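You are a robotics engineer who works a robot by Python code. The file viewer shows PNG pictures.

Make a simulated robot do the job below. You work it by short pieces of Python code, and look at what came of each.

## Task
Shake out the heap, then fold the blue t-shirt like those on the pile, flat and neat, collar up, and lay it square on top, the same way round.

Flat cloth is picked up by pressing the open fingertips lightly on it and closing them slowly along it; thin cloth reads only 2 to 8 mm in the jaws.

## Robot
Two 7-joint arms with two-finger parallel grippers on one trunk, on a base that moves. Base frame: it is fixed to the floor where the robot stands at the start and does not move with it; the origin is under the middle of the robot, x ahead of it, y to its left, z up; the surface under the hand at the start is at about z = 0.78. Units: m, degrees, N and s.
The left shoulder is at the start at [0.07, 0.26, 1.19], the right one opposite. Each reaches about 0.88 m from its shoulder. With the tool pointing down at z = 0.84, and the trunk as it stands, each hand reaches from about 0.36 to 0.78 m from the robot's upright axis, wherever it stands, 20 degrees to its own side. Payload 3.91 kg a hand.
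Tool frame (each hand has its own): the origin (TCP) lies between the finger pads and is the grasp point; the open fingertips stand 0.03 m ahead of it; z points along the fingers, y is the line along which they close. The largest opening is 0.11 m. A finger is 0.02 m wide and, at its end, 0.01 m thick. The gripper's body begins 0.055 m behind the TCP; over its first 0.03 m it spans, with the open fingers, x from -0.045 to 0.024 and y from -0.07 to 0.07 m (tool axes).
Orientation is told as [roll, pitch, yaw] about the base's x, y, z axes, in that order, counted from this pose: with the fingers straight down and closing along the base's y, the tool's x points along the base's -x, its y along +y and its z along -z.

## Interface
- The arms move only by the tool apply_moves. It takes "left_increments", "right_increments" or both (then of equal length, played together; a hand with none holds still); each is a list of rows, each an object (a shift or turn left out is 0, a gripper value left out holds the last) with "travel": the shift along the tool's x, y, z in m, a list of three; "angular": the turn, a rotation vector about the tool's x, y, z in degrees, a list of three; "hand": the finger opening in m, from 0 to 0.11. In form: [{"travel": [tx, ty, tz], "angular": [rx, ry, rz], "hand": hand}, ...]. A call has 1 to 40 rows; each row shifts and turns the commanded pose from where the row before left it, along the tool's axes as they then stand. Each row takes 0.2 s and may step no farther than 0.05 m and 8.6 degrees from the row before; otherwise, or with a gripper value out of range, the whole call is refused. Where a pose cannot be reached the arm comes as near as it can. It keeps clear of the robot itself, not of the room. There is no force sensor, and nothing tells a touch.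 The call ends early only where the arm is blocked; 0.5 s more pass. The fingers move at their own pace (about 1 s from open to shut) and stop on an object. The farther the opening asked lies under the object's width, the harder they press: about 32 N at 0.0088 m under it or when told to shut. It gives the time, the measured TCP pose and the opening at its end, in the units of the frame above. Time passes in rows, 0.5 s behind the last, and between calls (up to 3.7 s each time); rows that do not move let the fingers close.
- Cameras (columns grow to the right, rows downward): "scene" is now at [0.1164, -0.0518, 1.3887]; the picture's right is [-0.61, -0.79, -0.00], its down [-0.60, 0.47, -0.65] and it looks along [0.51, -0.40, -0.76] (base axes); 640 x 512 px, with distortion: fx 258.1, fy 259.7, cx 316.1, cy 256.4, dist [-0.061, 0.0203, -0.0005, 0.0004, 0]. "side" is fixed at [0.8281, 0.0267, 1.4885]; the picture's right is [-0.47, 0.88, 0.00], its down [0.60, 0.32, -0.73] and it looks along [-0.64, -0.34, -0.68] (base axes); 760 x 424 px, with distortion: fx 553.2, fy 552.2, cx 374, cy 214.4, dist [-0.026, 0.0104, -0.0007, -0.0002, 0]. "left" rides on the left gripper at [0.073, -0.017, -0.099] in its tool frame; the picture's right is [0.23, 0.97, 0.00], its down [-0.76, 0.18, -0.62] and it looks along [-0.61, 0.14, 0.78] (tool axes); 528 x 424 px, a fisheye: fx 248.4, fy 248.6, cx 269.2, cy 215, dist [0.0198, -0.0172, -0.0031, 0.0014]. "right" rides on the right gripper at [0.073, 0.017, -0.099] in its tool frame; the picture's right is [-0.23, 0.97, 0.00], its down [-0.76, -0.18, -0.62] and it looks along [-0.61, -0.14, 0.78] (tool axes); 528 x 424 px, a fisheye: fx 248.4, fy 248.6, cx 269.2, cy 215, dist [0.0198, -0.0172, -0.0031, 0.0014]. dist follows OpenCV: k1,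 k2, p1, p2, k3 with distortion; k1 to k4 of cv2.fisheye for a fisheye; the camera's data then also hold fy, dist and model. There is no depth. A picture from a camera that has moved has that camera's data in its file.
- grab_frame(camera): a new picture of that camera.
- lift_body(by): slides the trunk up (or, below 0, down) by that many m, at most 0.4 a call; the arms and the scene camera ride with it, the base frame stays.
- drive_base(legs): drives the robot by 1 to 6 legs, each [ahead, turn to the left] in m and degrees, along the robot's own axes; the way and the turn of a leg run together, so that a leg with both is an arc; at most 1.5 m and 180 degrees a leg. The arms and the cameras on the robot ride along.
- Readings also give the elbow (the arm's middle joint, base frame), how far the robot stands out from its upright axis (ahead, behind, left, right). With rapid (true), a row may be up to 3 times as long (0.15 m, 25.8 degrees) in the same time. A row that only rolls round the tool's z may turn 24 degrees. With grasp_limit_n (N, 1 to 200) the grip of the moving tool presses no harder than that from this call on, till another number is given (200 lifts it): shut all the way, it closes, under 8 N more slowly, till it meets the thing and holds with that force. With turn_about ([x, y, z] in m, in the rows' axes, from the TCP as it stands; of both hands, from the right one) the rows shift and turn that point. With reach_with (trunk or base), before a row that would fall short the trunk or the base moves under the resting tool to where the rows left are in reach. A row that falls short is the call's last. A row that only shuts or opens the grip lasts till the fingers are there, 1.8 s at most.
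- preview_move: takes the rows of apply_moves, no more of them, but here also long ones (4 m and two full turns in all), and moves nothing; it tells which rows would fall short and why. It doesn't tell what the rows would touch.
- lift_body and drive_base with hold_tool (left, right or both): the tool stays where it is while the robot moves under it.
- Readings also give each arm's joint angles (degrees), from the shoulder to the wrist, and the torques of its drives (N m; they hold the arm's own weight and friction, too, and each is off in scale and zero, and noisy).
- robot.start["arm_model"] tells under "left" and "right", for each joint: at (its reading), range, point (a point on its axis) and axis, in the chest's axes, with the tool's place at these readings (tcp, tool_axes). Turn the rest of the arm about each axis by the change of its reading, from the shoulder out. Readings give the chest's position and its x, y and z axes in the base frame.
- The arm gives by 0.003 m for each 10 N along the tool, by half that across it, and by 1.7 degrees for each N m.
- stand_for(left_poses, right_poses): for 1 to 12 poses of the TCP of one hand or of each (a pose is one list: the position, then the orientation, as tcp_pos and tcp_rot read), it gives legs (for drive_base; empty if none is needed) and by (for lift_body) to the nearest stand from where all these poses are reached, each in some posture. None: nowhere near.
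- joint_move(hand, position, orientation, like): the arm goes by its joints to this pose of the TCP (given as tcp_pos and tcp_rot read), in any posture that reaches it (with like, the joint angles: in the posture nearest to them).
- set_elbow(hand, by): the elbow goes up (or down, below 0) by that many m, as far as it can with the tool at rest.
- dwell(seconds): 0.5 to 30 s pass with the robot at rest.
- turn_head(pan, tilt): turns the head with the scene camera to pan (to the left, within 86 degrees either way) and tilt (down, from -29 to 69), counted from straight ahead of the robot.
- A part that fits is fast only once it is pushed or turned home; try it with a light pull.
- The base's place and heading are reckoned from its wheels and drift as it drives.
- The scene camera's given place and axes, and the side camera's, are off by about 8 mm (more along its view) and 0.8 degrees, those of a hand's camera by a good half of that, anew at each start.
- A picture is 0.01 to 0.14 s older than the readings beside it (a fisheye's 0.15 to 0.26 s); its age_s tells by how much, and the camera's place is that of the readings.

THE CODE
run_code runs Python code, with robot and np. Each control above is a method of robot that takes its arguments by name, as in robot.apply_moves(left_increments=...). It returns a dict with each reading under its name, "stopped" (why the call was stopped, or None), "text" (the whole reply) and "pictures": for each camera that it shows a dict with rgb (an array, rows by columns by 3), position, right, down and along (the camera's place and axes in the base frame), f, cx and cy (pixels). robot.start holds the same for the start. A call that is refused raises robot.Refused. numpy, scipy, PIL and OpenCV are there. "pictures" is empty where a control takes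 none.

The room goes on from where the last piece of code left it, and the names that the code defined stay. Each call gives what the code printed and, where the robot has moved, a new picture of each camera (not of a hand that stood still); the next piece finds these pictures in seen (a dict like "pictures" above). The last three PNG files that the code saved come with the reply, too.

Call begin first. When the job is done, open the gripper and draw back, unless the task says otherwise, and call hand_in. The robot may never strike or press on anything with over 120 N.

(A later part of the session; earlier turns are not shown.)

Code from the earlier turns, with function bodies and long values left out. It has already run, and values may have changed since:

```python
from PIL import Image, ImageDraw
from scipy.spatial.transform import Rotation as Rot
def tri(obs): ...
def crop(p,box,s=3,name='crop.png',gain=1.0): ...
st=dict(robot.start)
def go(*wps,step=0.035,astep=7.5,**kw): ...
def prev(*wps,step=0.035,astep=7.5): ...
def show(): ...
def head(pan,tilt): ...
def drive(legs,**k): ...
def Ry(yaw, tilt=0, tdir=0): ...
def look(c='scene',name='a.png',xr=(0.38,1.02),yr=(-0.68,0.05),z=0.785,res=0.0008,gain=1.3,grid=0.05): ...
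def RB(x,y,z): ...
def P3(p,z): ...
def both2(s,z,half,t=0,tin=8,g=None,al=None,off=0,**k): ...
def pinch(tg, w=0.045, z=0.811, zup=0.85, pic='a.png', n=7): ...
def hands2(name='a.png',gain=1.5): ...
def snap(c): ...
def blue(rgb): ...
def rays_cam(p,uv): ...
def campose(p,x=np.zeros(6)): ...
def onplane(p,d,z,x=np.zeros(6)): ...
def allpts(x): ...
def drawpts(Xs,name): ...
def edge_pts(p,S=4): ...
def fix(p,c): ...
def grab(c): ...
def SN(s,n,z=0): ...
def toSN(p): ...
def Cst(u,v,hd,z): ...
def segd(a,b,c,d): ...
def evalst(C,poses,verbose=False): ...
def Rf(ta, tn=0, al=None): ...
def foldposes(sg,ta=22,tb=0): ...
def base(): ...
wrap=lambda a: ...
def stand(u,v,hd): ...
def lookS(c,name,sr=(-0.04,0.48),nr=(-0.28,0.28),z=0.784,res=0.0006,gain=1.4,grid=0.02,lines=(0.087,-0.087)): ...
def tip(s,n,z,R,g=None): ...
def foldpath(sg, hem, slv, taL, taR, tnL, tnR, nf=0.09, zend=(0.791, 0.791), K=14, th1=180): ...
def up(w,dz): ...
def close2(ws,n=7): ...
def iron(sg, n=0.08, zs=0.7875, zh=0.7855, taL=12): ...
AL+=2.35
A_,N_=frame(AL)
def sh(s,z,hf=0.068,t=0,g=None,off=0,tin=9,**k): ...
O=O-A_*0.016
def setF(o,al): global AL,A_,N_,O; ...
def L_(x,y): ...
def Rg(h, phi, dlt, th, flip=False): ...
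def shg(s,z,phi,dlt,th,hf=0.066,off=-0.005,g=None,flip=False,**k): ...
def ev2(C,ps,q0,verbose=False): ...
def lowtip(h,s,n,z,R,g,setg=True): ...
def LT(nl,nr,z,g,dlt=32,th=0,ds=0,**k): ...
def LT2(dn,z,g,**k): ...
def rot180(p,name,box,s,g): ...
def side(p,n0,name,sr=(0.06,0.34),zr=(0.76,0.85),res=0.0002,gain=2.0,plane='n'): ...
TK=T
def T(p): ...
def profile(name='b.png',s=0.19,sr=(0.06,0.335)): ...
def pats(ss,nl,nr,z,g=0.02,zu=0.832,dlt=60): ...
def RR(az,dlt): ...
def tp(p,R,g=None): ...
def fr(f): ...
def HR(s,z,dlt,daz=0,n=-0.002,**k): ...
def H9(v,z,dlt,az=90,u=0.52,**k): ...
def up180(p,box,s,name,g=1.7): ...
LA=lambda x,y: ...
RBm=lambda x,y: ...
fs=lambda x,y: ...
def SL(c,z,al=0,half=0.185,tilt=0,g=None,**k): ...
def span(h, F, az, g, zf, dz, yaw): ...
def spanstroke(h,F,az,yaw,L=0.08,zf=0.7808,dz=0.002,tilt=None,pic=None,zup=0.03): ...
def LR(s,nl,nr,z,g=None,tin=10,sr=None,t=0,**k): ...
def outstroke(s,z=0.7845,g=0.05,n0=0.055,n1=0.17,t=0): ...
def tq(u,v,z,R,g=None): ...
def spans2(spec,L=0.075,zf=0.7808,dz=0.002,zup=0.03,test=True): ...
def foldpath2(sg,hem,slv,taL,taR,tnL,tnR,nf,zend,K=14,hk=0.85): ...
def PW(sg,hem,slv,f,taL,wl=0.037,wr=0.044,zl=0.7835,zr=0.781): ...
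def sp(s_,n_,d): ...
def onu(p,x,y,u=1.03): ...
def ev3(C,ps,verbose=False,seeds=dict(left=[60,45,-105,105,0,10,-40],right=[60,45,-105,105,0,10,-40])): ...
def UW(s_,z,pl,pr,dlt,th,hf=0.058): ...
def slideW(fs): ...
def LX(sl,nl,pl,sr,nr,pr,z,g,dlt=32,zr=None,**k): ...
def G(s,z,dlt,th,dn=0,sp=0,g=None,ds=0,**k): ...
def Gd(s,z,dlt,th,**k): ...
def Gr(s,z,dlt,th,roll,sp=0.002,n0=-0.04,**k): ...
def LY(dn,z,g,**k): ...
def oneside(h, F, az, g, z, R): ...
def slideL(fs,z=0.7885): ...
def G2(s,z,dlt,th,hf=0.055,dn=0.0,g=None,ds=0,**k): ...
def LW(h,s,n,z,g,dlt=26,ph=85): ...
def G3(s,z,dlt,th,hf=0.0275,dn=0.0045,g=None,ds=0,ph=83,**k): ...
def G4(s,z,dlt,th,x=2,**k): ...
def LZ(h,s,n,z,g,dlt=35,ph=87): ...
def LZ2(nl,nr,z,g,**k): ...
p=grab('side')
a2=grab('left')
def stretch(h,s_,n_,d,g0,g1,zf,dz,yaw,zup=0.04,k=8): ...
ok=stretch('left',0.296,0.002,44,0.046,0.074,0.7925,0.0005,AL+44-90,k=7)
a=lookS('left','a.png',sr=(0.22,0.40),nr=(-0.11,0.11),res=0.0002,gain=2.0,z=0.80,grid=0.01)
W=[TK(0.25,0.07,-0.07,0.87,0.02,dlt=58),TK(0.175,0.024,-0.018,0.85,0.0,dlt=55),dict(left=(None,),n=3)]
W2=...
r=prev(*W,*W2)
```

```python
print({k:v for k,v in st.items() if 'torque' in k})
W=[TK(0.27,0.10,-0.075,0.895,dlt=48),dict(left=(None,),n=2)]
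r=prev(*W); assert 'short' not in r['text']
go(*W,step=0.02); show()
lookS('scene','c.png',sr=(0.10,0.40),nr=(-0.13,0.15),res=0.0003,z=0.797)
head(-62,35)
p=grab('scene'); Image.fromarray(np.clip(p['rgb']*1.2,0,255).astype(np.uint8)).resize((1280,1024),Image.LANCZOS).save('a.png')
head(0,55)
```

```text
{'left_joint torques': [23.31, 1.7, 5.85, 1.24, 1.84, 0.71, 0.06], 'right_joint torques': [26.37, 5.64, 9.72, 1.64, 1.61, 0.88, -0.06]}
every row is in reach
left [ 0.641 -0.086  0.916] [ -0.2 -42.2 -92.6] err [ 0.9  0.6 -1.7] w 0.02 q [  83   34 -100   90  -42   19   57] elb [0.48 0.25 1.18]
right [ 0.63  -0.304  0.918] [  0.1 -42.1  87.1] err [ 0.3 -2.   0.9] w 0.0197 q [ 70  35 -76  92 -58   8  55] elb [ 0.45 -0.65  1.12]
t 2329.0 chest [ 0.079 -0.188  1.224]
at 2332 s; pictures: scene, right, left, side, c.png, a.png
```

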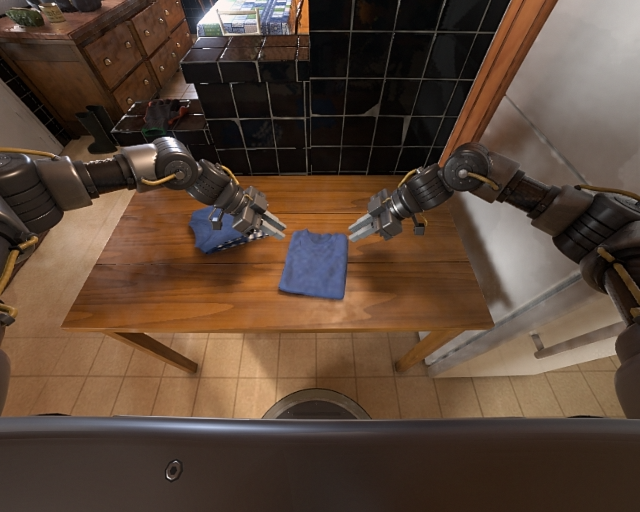

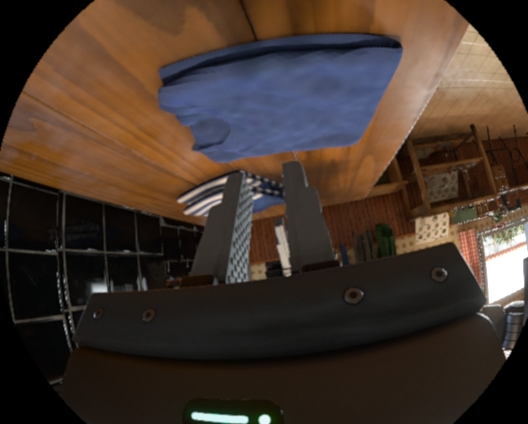

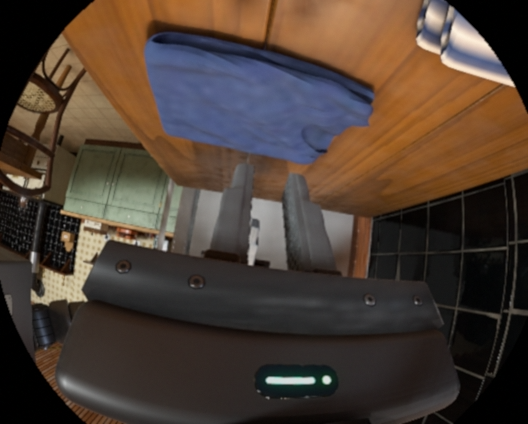

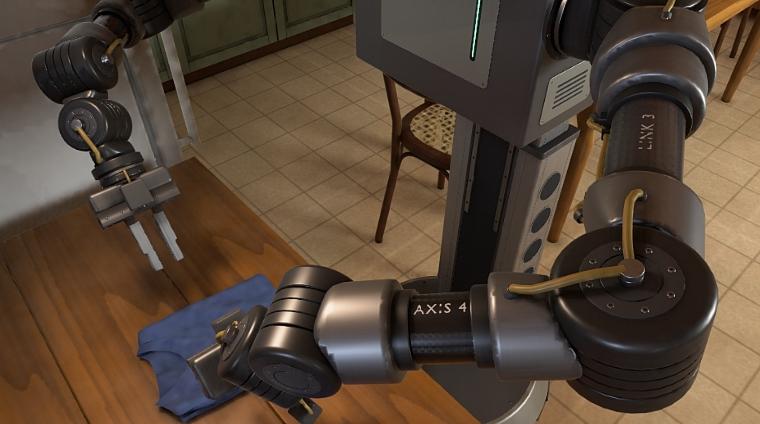

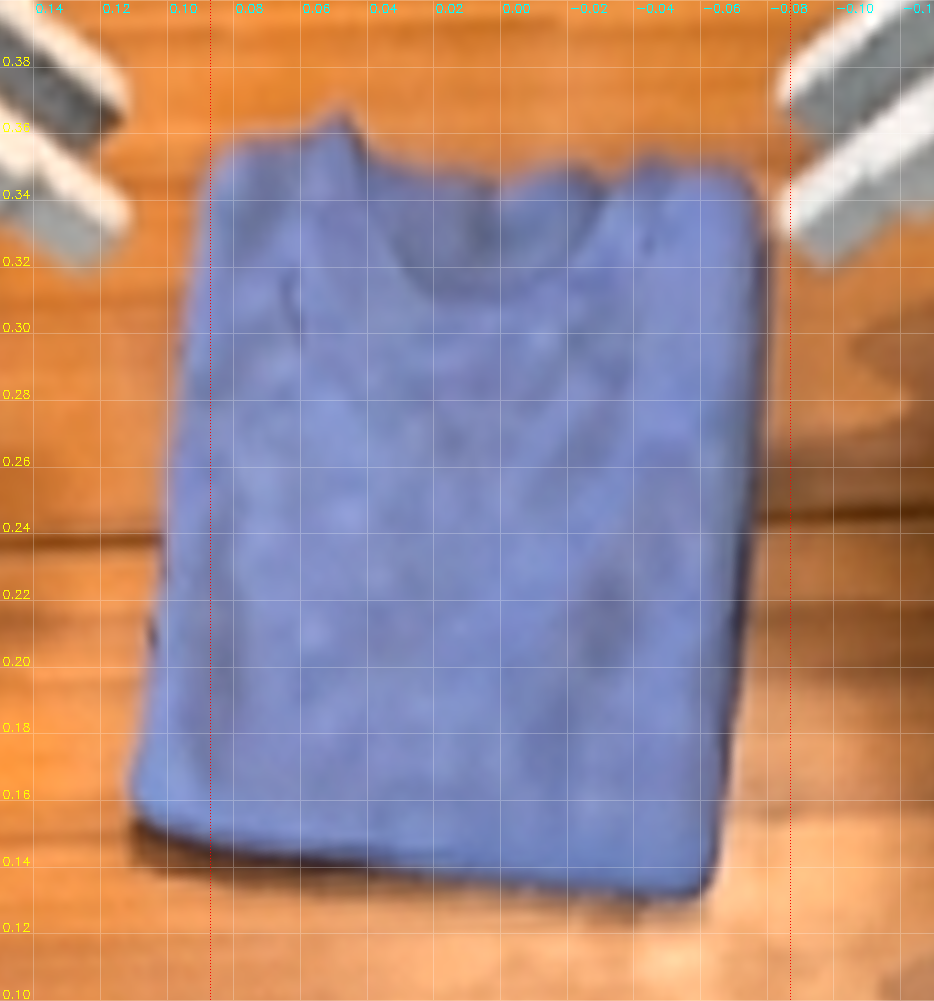

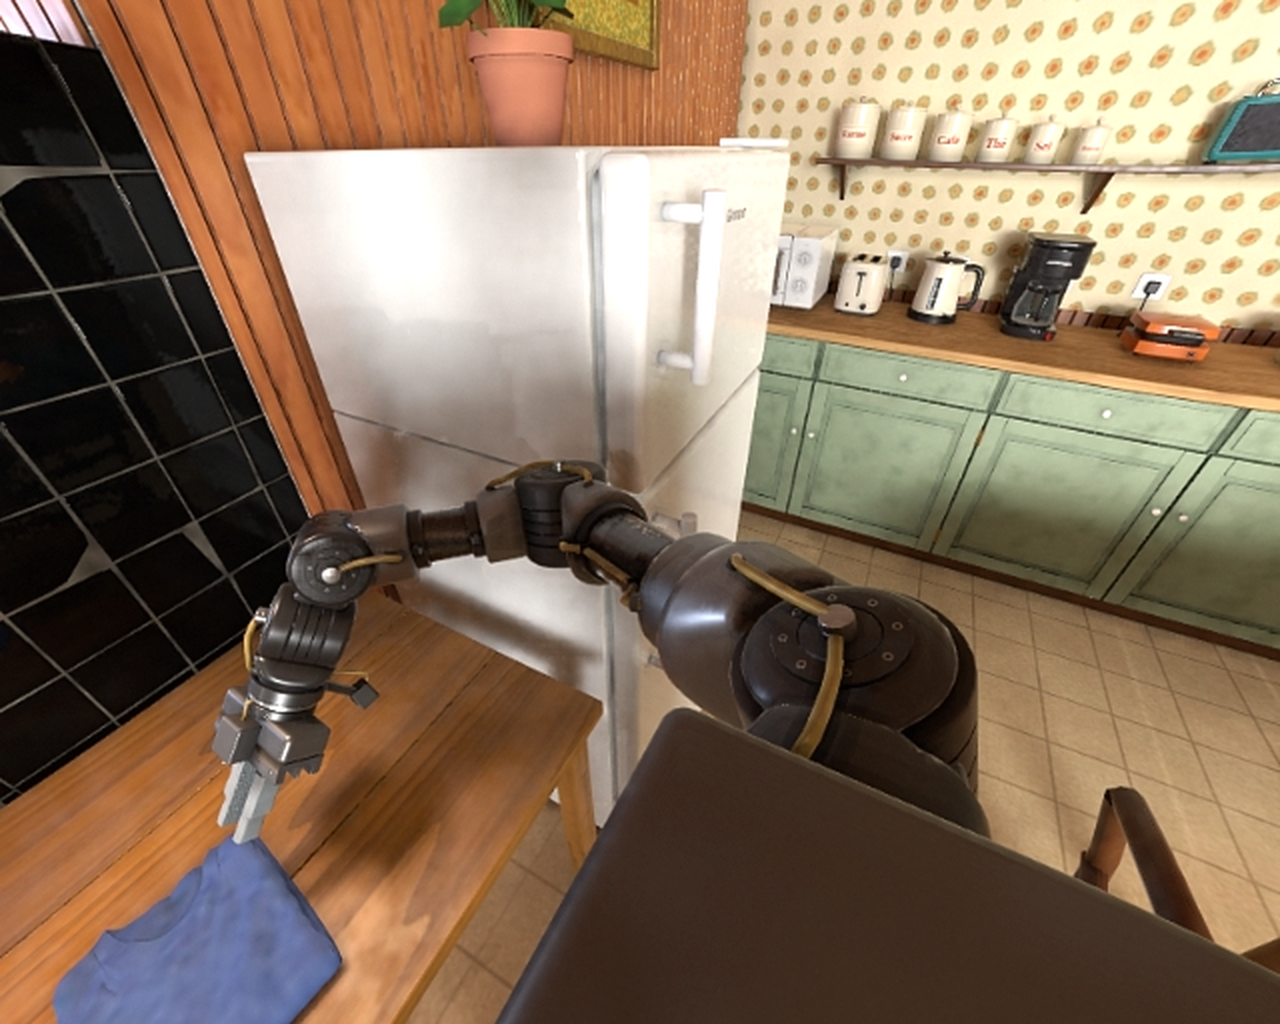

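```python
setF(SN(0.0,0.041),AL-5.6); print(O,AL)
go(dict(left=(RB(0.52,0.16,0.99),Ry(-92,25,-92),0.05),right=(RB(0.56,-0.09,0.99),Ry(88,25,88),0.05)),step=0.02); show()
r=drive([[0,60]]); print(r['stopped'],base()); show()
r=drive([[0.15,0],[0,-60]]); print(r['stopped'],base())
r=drive([[-0.06,0]]); print(r['stopped'],base()); show()
lookS('scene','c.png',sr=(0.10,0.40),nr=(-0.14,0.14),res=0.0003,z=0.797)
print([ (j['range']) for j in robot.start['arm_model']['right']['joints']] if 'joints' in robot.start['arm_model']['right'] else robot.start['arm_model']['right'])
```

```text
[ 0.367 -0.153  0.   ] -8.3
left [ 0.604 -0.034  0.988] [  0.1 -25.3 -91.6] err [ 2.5  0.1 -2. ] w 0.0502 q [  97   38 -101  105  -58   13   70] elb [0.47 0.27 1.26]
right [ 0.636 -0.287  0.99 ] [  0.4 -25.2  87.7] err [-1.9 -2.3 -0.4] w 0.0502 q [ 87  26 -84  91 -72   8  68] elb [ 0.5  -0.59  1.22]
t 2333.9 chest [ 0.079 -0.188  1.229]
None (np.float64(0.07859603515334512), np.float64(-0.188513217728026), 59.6)
left [0.203 0.344 0.989] [ -0.1 -25.3 -31.2] err [0. 0. 0.] w 0.0502 q [  97   37 -101  105  -58   13   70] elb [-0.13  0.38  1.26]
right [0.439 0.25  0.992] [  0.6 -25.2 148.6] err [0. 0. 0.] w 0.0502 q [ 87  26 -84  91 -72   8  67] elb [ 0.64 -0.02  1.22]
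t 2337.8 chest [ 0.079 -0.189  1.23 ]
None (np.float64(0.1530255546876729), np.float64(-0.06577468823590148), -0.6000000000000014)
None (np.float64(0.08823709050352685), np.float64(-0.060105040216877084), -0.3999999999999986)
left [0.613 0.094 0.989] [ -0.  -25.3 -91.3] err [0. 0. 0.] w 0.0502 q [  97   37 -101  105  -58   13   70] elb [0.48 0.4  1.26]
right [ 0.65  -0.157  0.99 ] [  0.4 -25.2  88.5] err [0. 0. 0.] w 0.0502 q [ 87  26 -84  91 -72   8  67] elb [ 0.51 -0.46  1.22]
t 2345.0 chest [ 0.09  -0.062  1.23 ]
{'at': [-6.44, 130.39, -3.22, 126.76, -55.81, 25.04, 135.76], 'range': [[-66.0, 170.0], [-23.0, 147.0], [-147.0, 147.0], [2.0, 144.0], [-84.0, 84.0], [-115.0, 115.0], [-172.0, 172.0]], 'point': [[0.0699, -0.1875, 0.0001], [0.0699, -0.2599, 0.0001], [0.0781, -0.3463, 0.0733], [0.1279, -0.5492, 0.2391], [0.3216, -0.4698, 0.1341], [0.3451, -0.4927, 0.0638], [0.3451, -0.4927, 0.0088]], 'axis': [[0.0, -1.0, 0.0002], [-0.9937, 0.0, 0.112], [0.0726, -0.7615, 0.6441], [0.141, 0.6471, 0.7492], [0.649, -0.6319, 0.4237], [0.6976, 0.7164, -0.0001], [0.0002, -0.0003, -1.0]], 'slides': [False, False, False, False, False, False, False], 'tcp': [0.3451, -0.4928, -0.1262], 'tool_axes': [[-1.0, 0.0, -0.0002], [0.0, 1.0, -0.0003], [0.0002, -0.0003, -1.0]]}
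at 2345 s; pictures: scene, right, left, side, c.png
```

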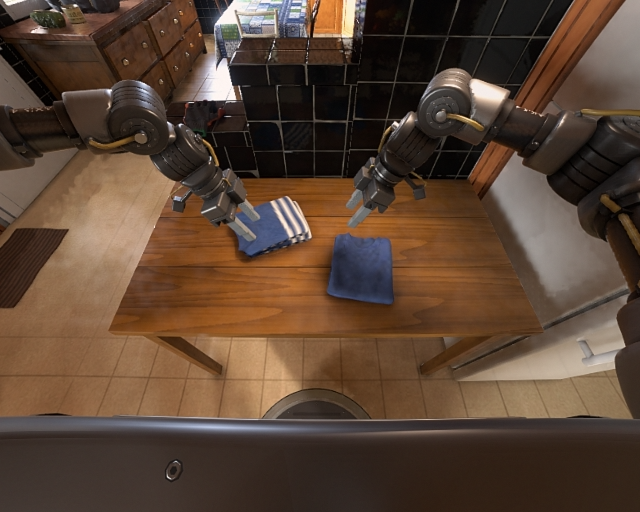

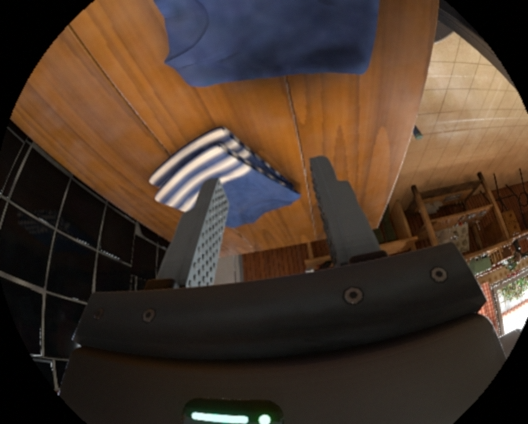

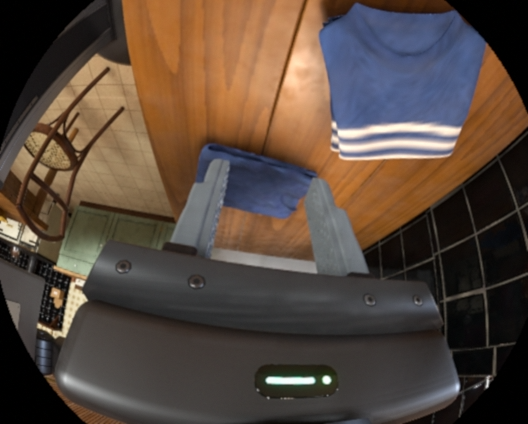

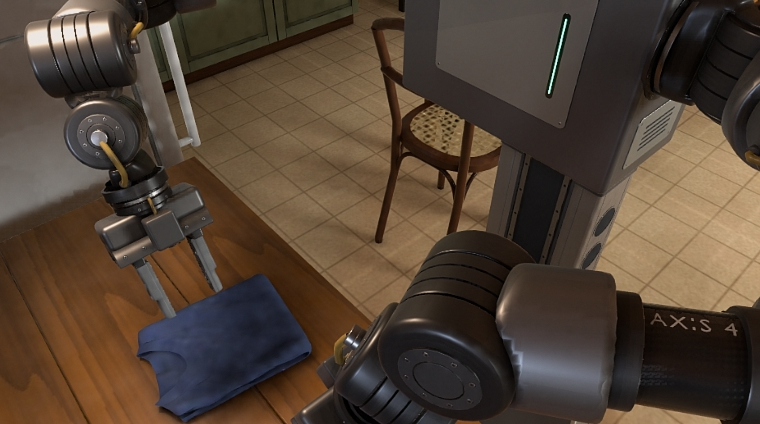

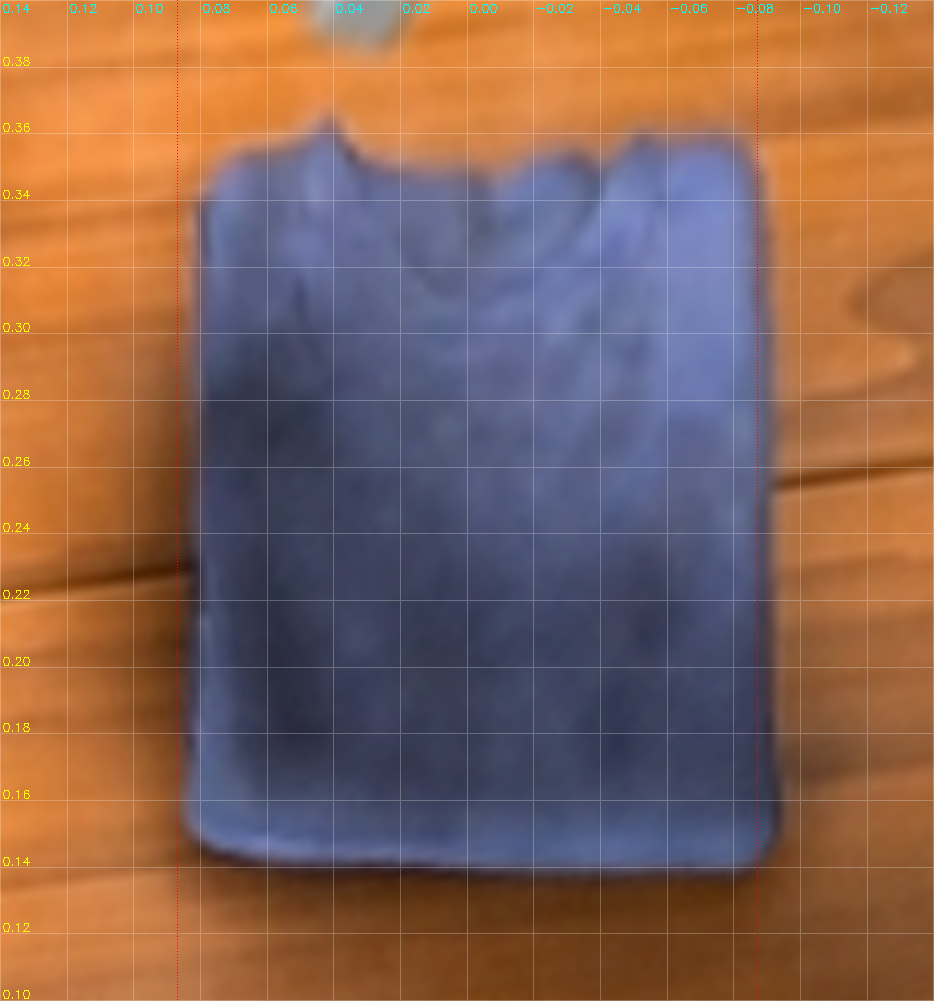

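```python
C0=SN(0.252,-0.005)[:2].copy(); Y0=AL+180; C1=np.array([0.585,-0.185]); print(C0,Y0)
def rotp(f,z=0.7925,g=None,**k):
    c=C0+(C1-C0)*min(1,f*3); return dict(right=tp([c[0],c[1],z],Ry(Y0-f*171.7),g),**k)
W=[dict(left=(RB(0.46,0.33,0.99),Ry(-80,20,-80),0.05),right=tp([C0[0],C0[1],0.88],Ry(Y0),0.11)),dict(right=(None,),n=3),rotp(0,0.83),rotp(0,0.7925,step=0.007),dict(right=(None,),n=2)]
W2=[rotp(f,step=0.006) for f in np.linspace(0,1,13)[1:]]
r=prev(*W,*W2,astep=12)
```

```text
[ 0.616 -0.194] 171.7
every row is in reach
at 2345 s; pictures: scene, side
```

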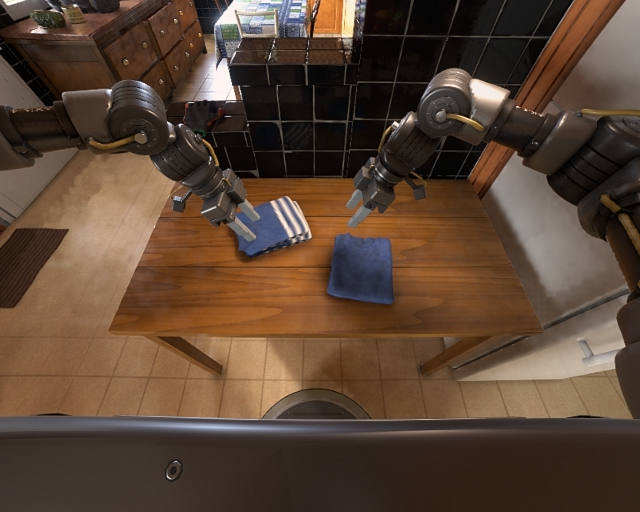

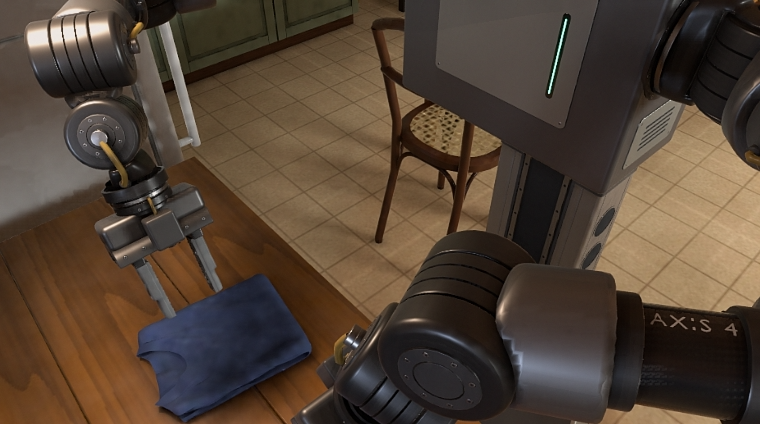

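```python
go(*W); show()
p=grab('side'); crop(p,(110,220,350,424),4.6,'a.png',1.8)
go(*W2[:3],dict(right=(None,),n=2),astep=4); show()
p=grab('side'); crop(p,(110,220,350,424),4.6,'b.png',1.8)
look('scene','c.png',xr=(0.40,0.80),yr=(-0.40,0.02),z=0.797,res=0.00045,gain=1.5,grid=0.02)
```

```text
left [0.555 0.265 0.99 ] [  0.1 -19.9 -80.2] err [ 2.5 -0.2  0.1] w 0.0502 q [ 101   62 -104  116  -66   11   66] elb [0.37 0.52 1.27]
right [ 0.616 -0.195  0.822] [  0.2   0.1 171.5] err [ 0.8 -0.4 -0.3] w 0.1097 q [  87   13 -118   86  -62   -1   -8] elb [ 0.53 -0.38  1.2 ]
t 2350.3 chest [ 0.091 -0.062  1.234]
left [0.555 0.265 0.99 ] [  0.1 -19.9 -80.2] err [ 2.6 -0.1  0.1] w 0.0502 q [ 101   62 -104  116  -66   11   66] elb [0.37 0.52 1.27]
right [ 0.593 -0.186  0.822] [ -0.2  -0.1 128.8] err [ 0.5  1.1 -0.4] w 0.1096 q [  83   15 -109   91  -69   -7   36] elb [ 0.52 -0.4   1.18]
t 2353.4 chest [ 0.091 -0.061  1.234]
at 2354 s; pictures: scene, right, left, side, a.png, b.png, c.png
```

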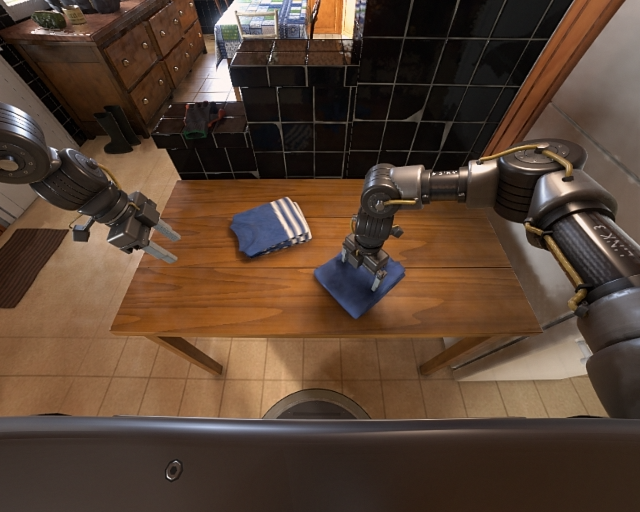

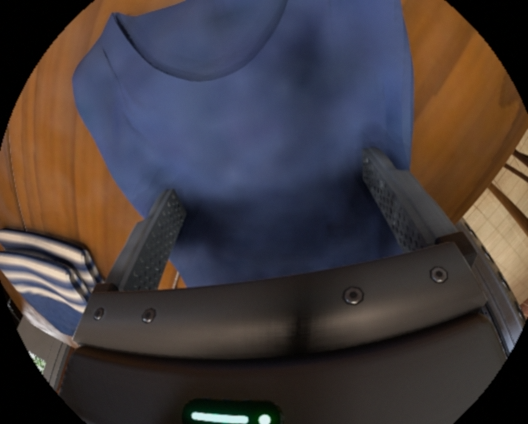

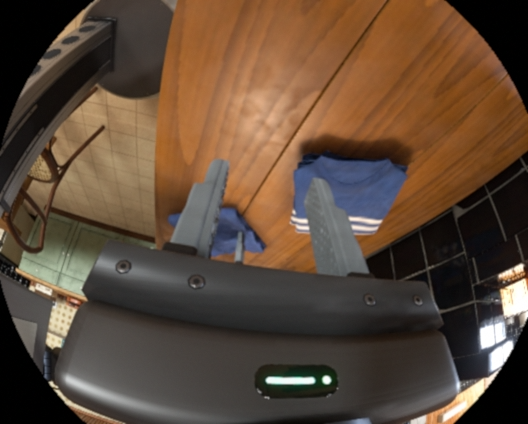

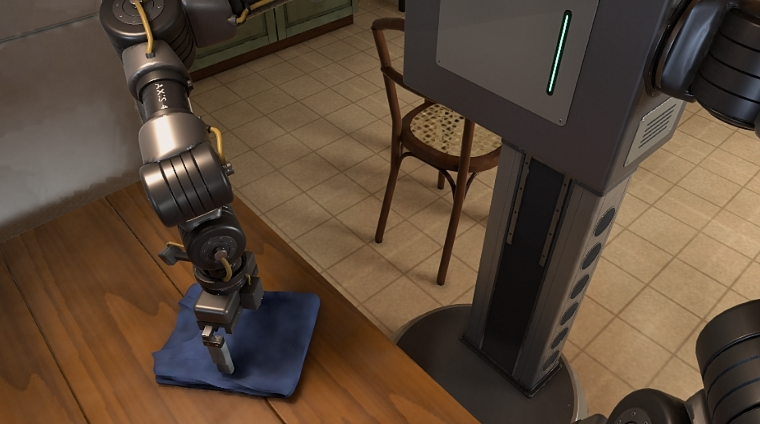

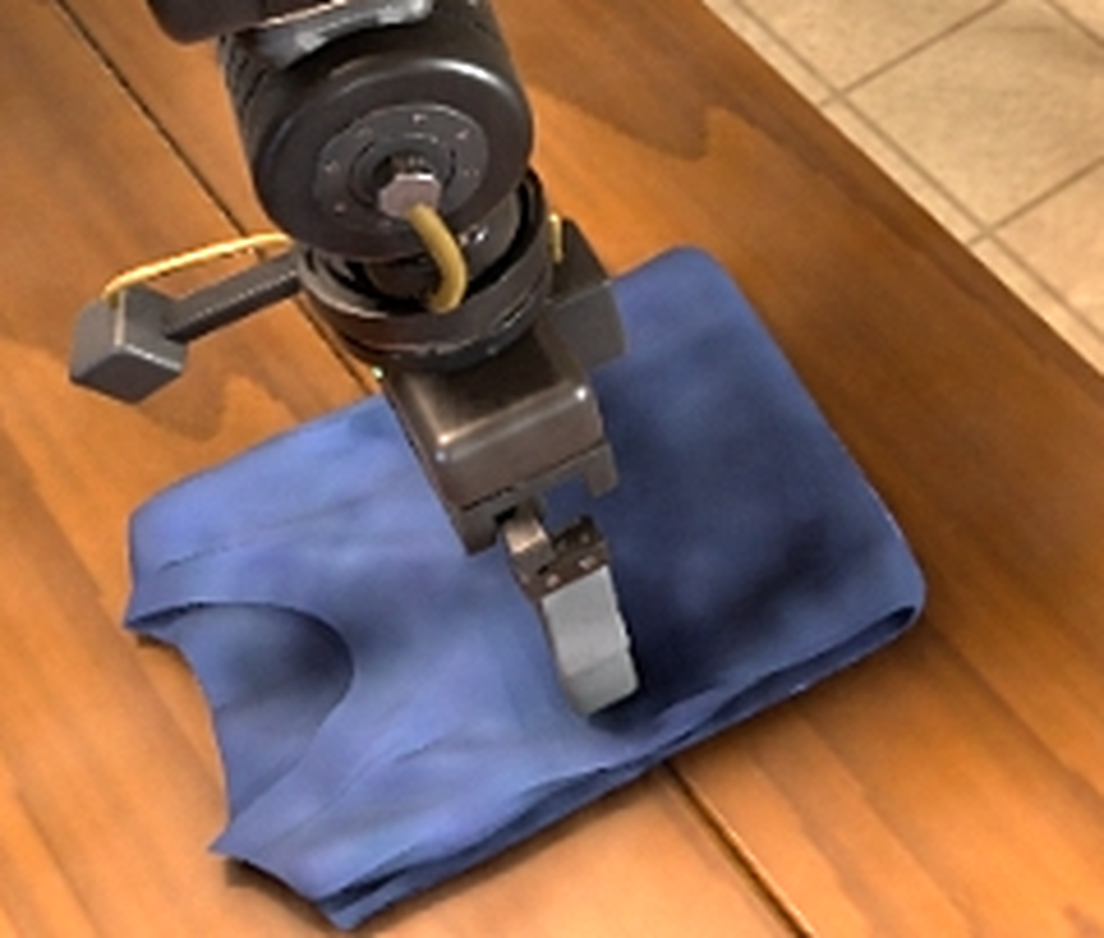

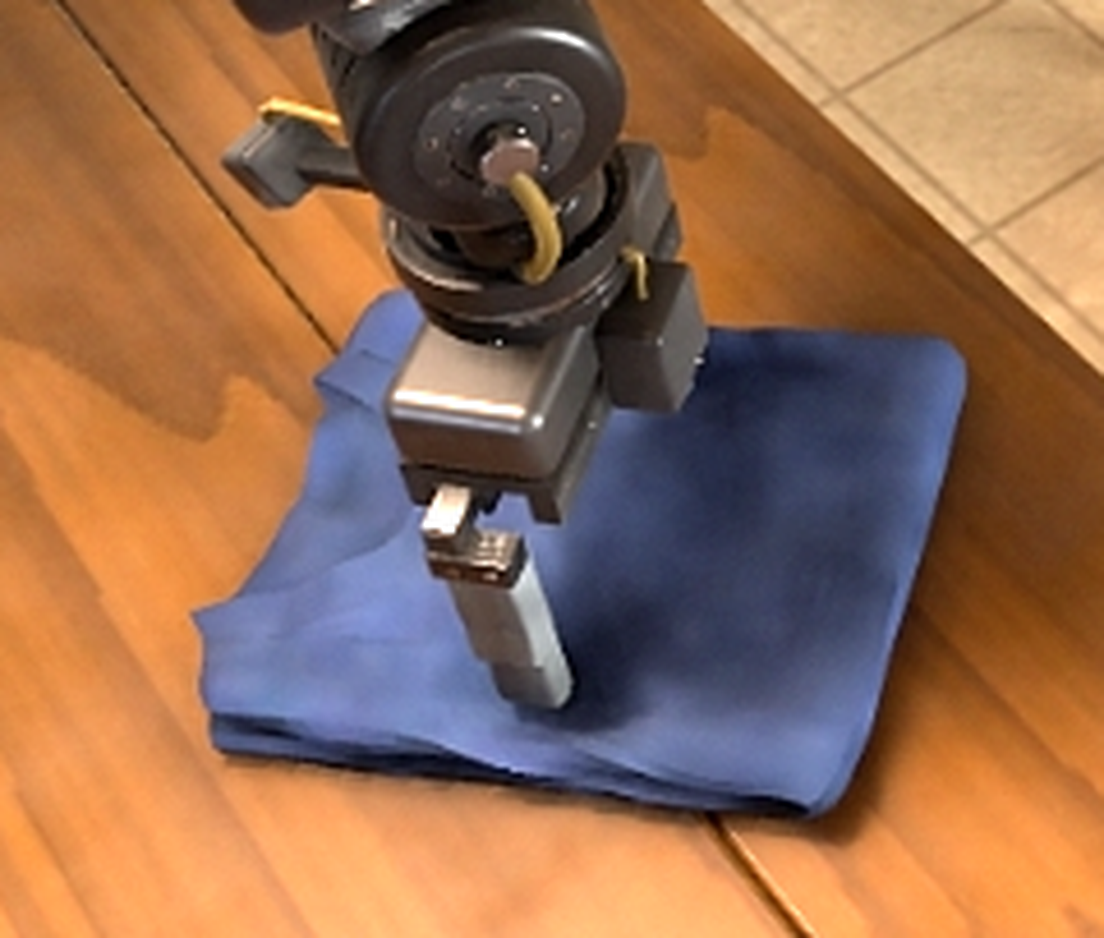

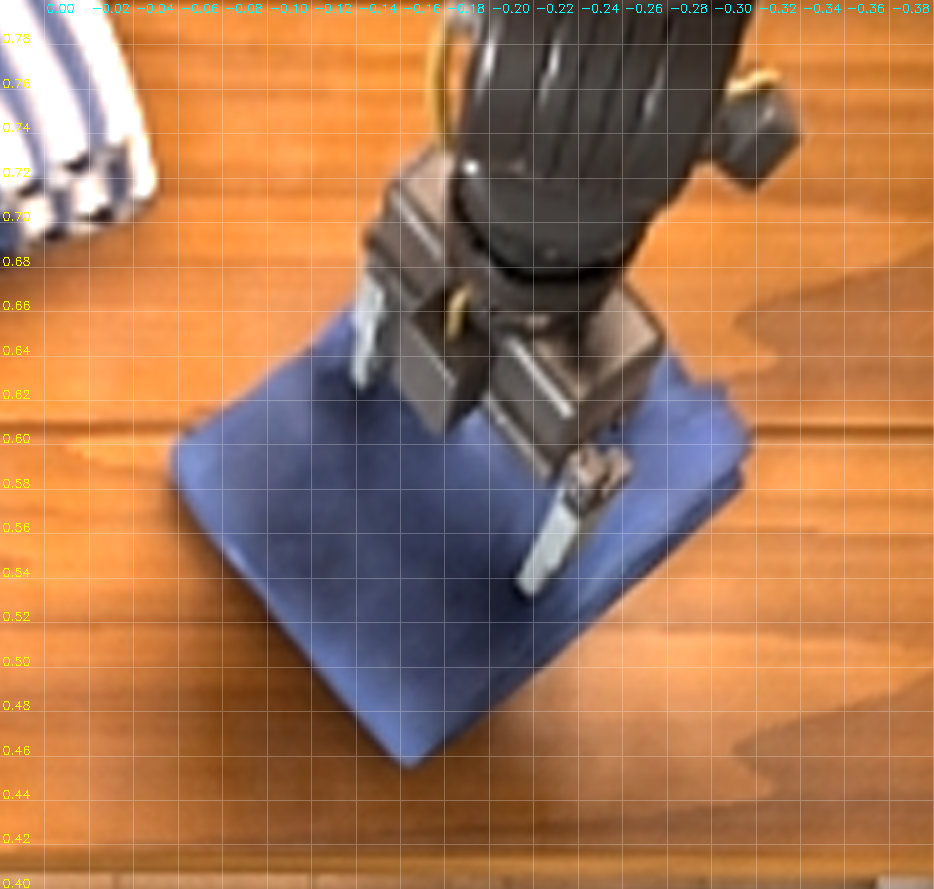

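```python
r=prev(*W2[3:],astep=5); assert 'short' not in r['text']
go(*W2[3:8],astep=4); show()
p=grab('side'); crop(p,(110,220,350,424),4.6,'a.png',1.8)
go(*W2[8:],dict(right=(None,),n=1),astep=4); show()
W=[dict(right=tp([0.545,-0.13,0.7925],Ry(0)),step=0.008),dict(right=(None,),n=1),dict(right=tp([0.545,-0.13,0.83],Ry(0)),step=0.008),dict(right=tp([0.56,-0.28,0.95],Ry(60,15,90)))]
r=prev(*W); assert 'short' not in r['text']
go(*W); show()
p=grab('side'); crop(p,(170,220,410,424),4.6,'b.png',1.8)
look('scene','c.png',xr=(0.38,0.72),yr=(-0.28,0.02),z=0.797,res=0.00035,gain=1.5,grid=0.02)
```

```text
every row is in reach
left [0.555 0.265 0.99 ] [  0.1 -19.9 -80.2] err [ 2.4 -0.2  0.2] w 0.0502 q [ 102   62 -104  117  -66   12   67] elb [0.37 0.52 1.26]
right [ 0.586 -0.184  0.822] [ 0.   0.  57.2] err [ 0.7  1.4 -0.1] w 0.1095 q [  82   15 -107   93  -71   -8  110] elb [ 0.53 -0.4   1.17]
t 2358.0 chest [ 0.09  -0.061  1.227]
left [0.555 0.265 0.99 ] [  0.1 -19.9 -80.2] err [ 2.6 -0.2  0. ] w 0.0502 q [ 102   62 -104  117  -66   12   67] elb [0.37 0.52 1.27]
right [ 0.585 -0.184  0.823] [-0.1 -0.1 -0. ] err [0.2 1.2 0.4] w 0.1095 q [  80   16 -103   92  -74  -10  166] elb [ 0.52 -0.4   1.16]
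t 2361.6 chest [ 0.091 -0.061  1.229]
right hand would fall short: row 11, 13, 15 (row 11: joint 5, 7 at its end (1 is at the shoulder); short by 0.009 m and 0.0 degrees; another posture of the arm reaches the last pose; with reach_with the robot looks for a place from which the rows are in reach)
Traceback (most recent call last):
  File "code348", line 6, in <module>
    r=prev(*W); assert 'short' not in r['text']
                       ^^^^^^^^^^^^^^^^^^^^^^^^
AssertionError
at 2362 s; pictures: scene, right, side, a.png
```

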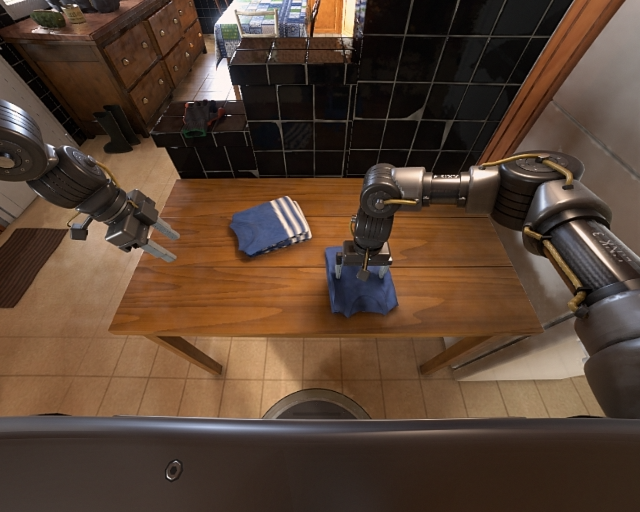

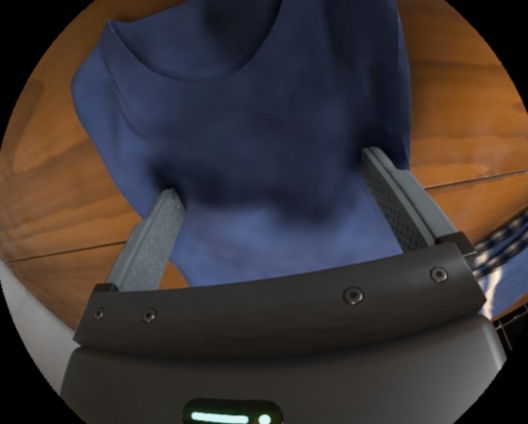

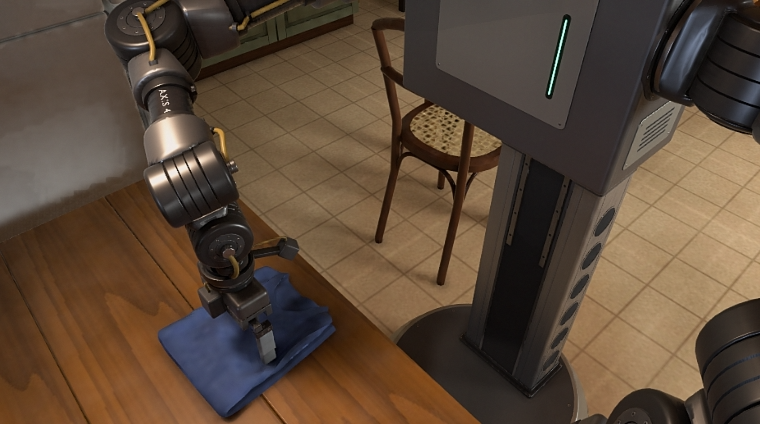

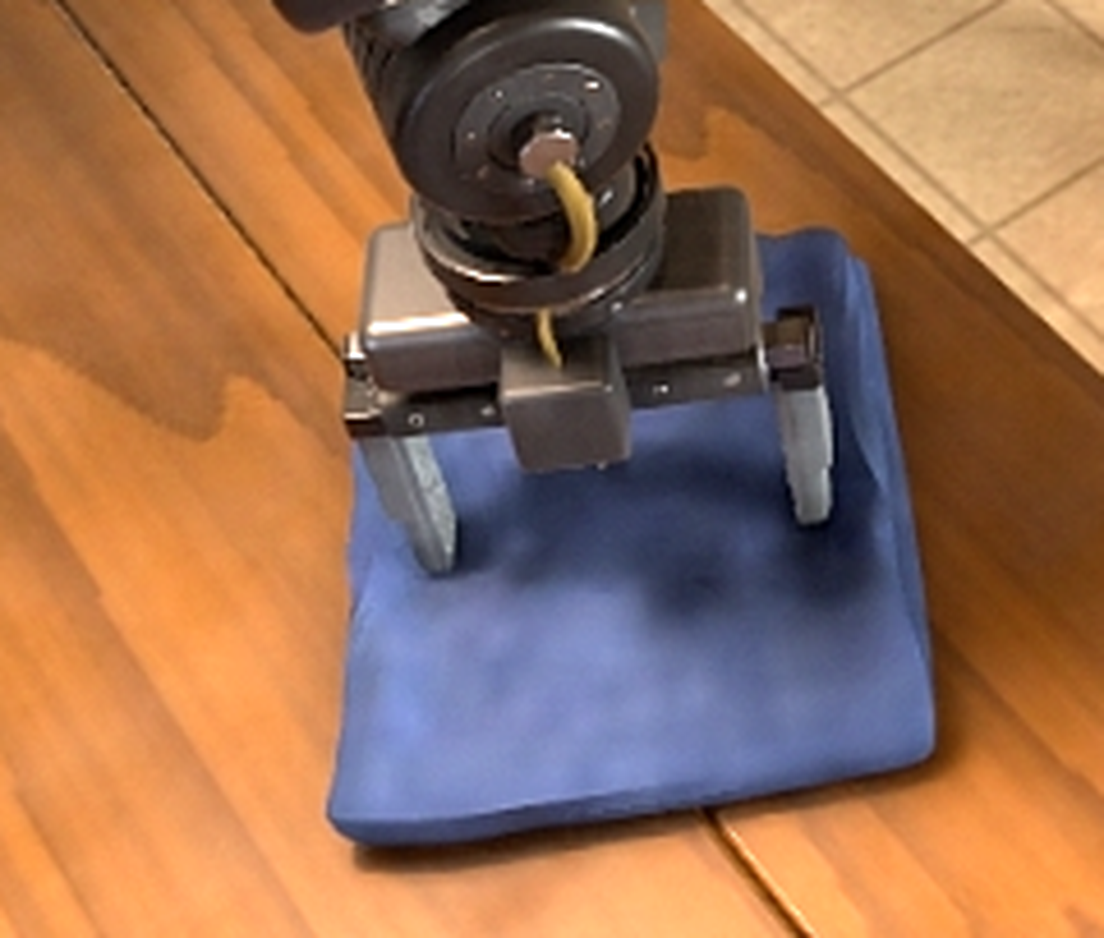

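```python
W=[dict(right=tp([0.585,-0.187,0.83],Ry(1)),step=0.008),dict(right=tp([0.60,-0.30,0.94],Ry(80,15,90)))]
r=prev(*W); assert 'short' not in r['text']
go(*W); show()
p=grab('side'); crop(p,(140,220,380,424),4.6,'b.png',1.8)
look('scene','c.png',xr=(0.40,0.74),yr=(-0.33,-0.03),z=0.797,res=0.00035,gain=1.5,grid=0.02)
```

```text
every row is in reach
left [0.555 0.265 0.991] [  0.1 -19.9 -80.2] err [ 2.3 -0.3  0.5] w 0.0502 q [ 102   62 -104  117  -66   12   67] elb [0.37 0.52 1.27]
right [ 0.599 -0.309  0.97 ] [  2.6 -14.6  79.9] err [-0.8 -1.6  0.9] w 0.1095 q [ 100   43 -106  107  -65   11   75] elb [ 0.45 -0.56  1.27]
t 2365.4 chest [ 0.091 -0.062  1.23 ]
at 2365 s; pictures: scene, right, side, b.png, c.png
```

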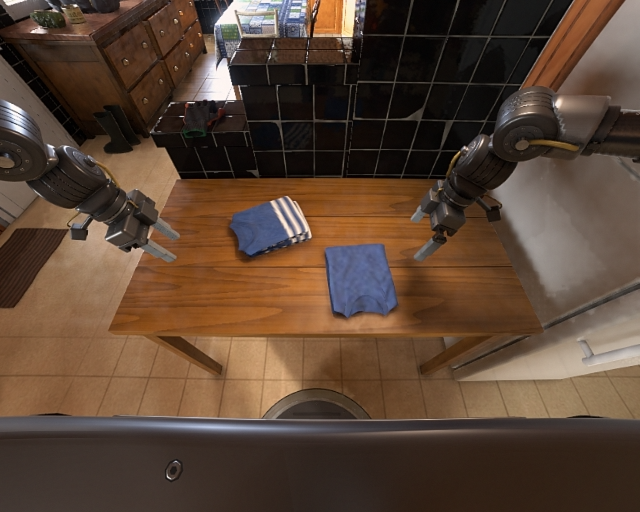

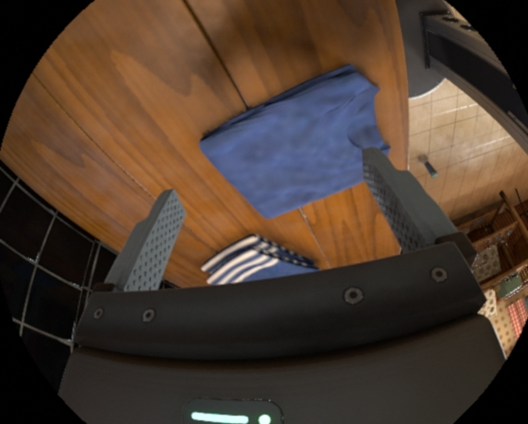

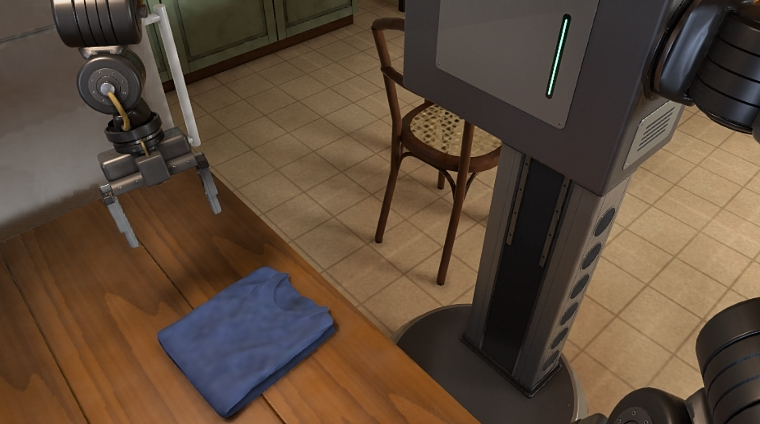

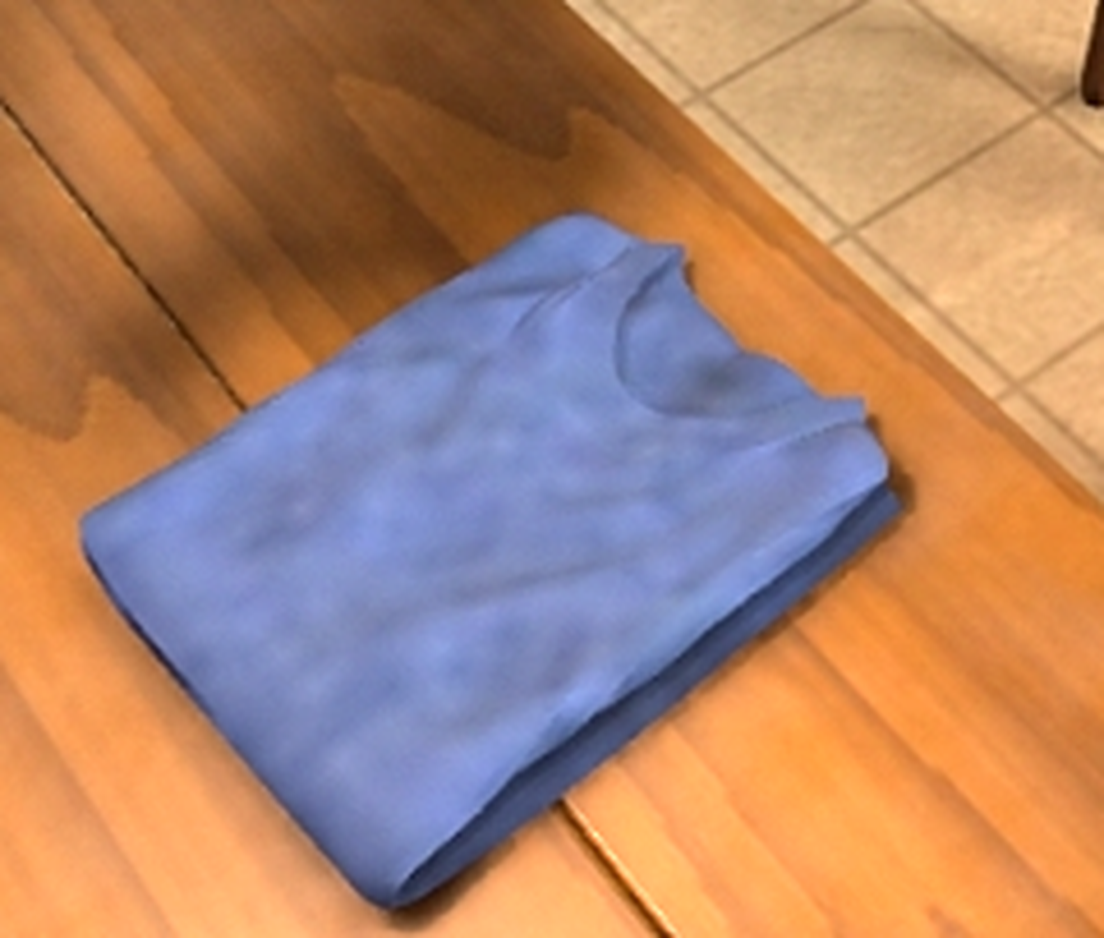

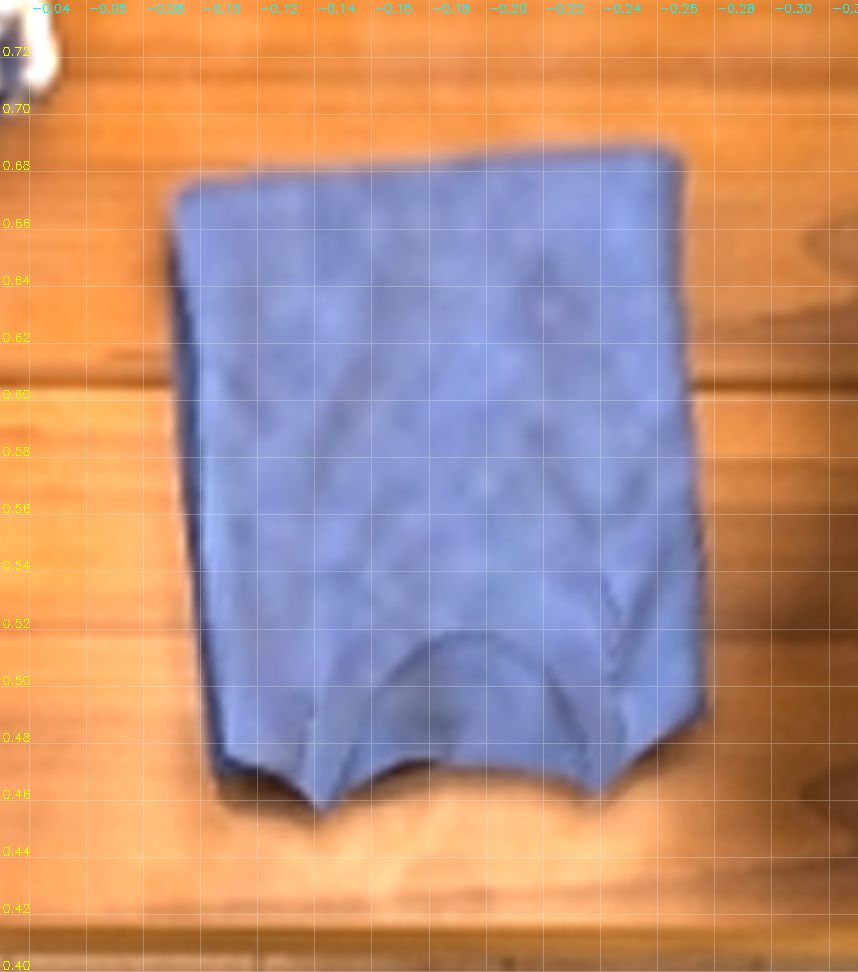

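```python
Osv,ALsv=O.copy(),AL
setF([0.707,0.178],-67.7)
def U2(s_,z,pl,pr,dl,dr,th,hl=0.054,hr=-0.056,ds=0.002,dn=0,g=None,**k):
    # lean applied in the cloth's own frame, then the whole turned by th about N
    Rt=Rot.from_rotvec(N_*np.radians(th)).as_matrix()
    return dict(left=tip(s_+ds*np.cos(np.radians(th)),hl+dn,z-ds*np.sin(np.radians(th)),Rt@Rg('left',pl,dl,0),g),right=tip(s_,hr+dn,z,Rt@Rg('right',pr,dr,0),g),**k)
def land(pl,pr,d):
    return [U2(0.205,1.03,pl,pr,5,5,88),U2(0.16,0.985,pl,pr,8,8,72),U2(0.095,0.92,pl,pr,12,12,45),U2(0.055,0.865,pl,pr,d-3,d-3,20),U2(0.042,0.835,pl,pr,d,d,0)]
res=[]
for pl,pr in((45,85),(55,85),(35,85),(45,95),(45,75)):
  for (u,v,hd) in ((0.245,0.17,-38),(0.245,0.22,-38),(0.245,0.12,-30),(0.245,0.17,-25),(0.245,0.17,-50),(0.245,0.10,-20),(0.245,0.21,-48)):
    for cz in (1.20,1.28):
        e=ev3(Cst(u,v,hd,cz),land(pl,pr,24)[::-1]); res.append((max(e[:2]),pl,pr,u,v,hd,cz,e))
for x in sorted(res)[:22]: print(x)
setF(Osv,ALsv)
```

```text
(0.83, 35, 85, 0.245, 0.17, -50, 1.28, [0.83, 0.78, 0.96, 0.42])
(0.84, 35, 85, 0.245, 0.21, -48, 1.28, [0.84, 0.72, 0.96, 0.45])
(0.85, 45, 75, 0.245, 0.17, -50, 1.28, [0.85, 0.82, 0.98, 0.4])
(0.85, 45, 85, 0.245, 0.17, -50, 1.28, [0.85, 0.78, 0.98, 0.42])
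(0.85, 45, 95, 0.245, 0.17, -50, 1.28, [0.85, 0.76, 0.98, 0.44])
(0.86, 35, 85, 0.245, 0.17, -38, 1.28, [0.86, 0.7, 0.96, 0.45])
(0.86, 45, 75, 0.245, 0.21, -48, 1.28, [0.86, 0.76, 0.98, 0.43])
(0.86, 45, 85, 0.245, 0.21, -48, 1.28, [0.86, 0.72, 0.98, 0.45])
(0.86, 45, 95, 0.245, 0.21, -48, 1.28, [0.86, 0.71, 0.98, 0.47])
(0.88, 35, 85, 0.245, 0.17, -50, 1.2, [0.88, 0.79, 0.96, 0.36])
(0.88, 35, 85, 0.245, 0.21, -48, 1.2, [0.88, 0.73, 0.96, 0.39])
(0.88, 35, 85, 0.245, 0.22, -38, 1.28, [0.88, 0.64, 0.96, 0.45])
(0.89, 35, 85, 0.245, 0.12, -30, 1.28, [0.89, 0.73, 0.96, 0.44])
(0.89, 55, 85, 0.245, 0.17, -50, 1.28, [0.89, 0.78, 1.01, 0.42])
(0.89, 55, 85, 0.245, 0.21, -48, 1.28, [0.89, 0.72, 1.01, 0.45])
(0.9, 35, 85, 0.245, 0.17, -38, 1.2, [0.9, 0.71, 0.96, 0.39])
(0.9, 45, 75, 0.245, 0.17, -50, 1.2, [0.9, 0.84, 0.98, 0.34])
(0.9, 45, 75, 0.245, 0.17, -38, 1.28, [0.9, 0.76, 0.98, 0.43])
(0.9, 45, 75, 0.245, 0.21, -48, 1.2, [0.9, 0.77, 0.98, 0.37])
(0.9, 45, 85, 0.245, 0.17, -50, 1.2, [0.9, 0.79, 0.98, 0.36])
(0.9, 45, 85, 0.245, 0.17, -38, 1.28, [0.9, 0.7, 0.98, 0.45])
(0.9, 45, 85, 0.245, 0.21, -48, 1.2, [0.9, 0.73, 0.98, 0.39])
at 2365 s; pictures: none, as the robot has not moved
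```

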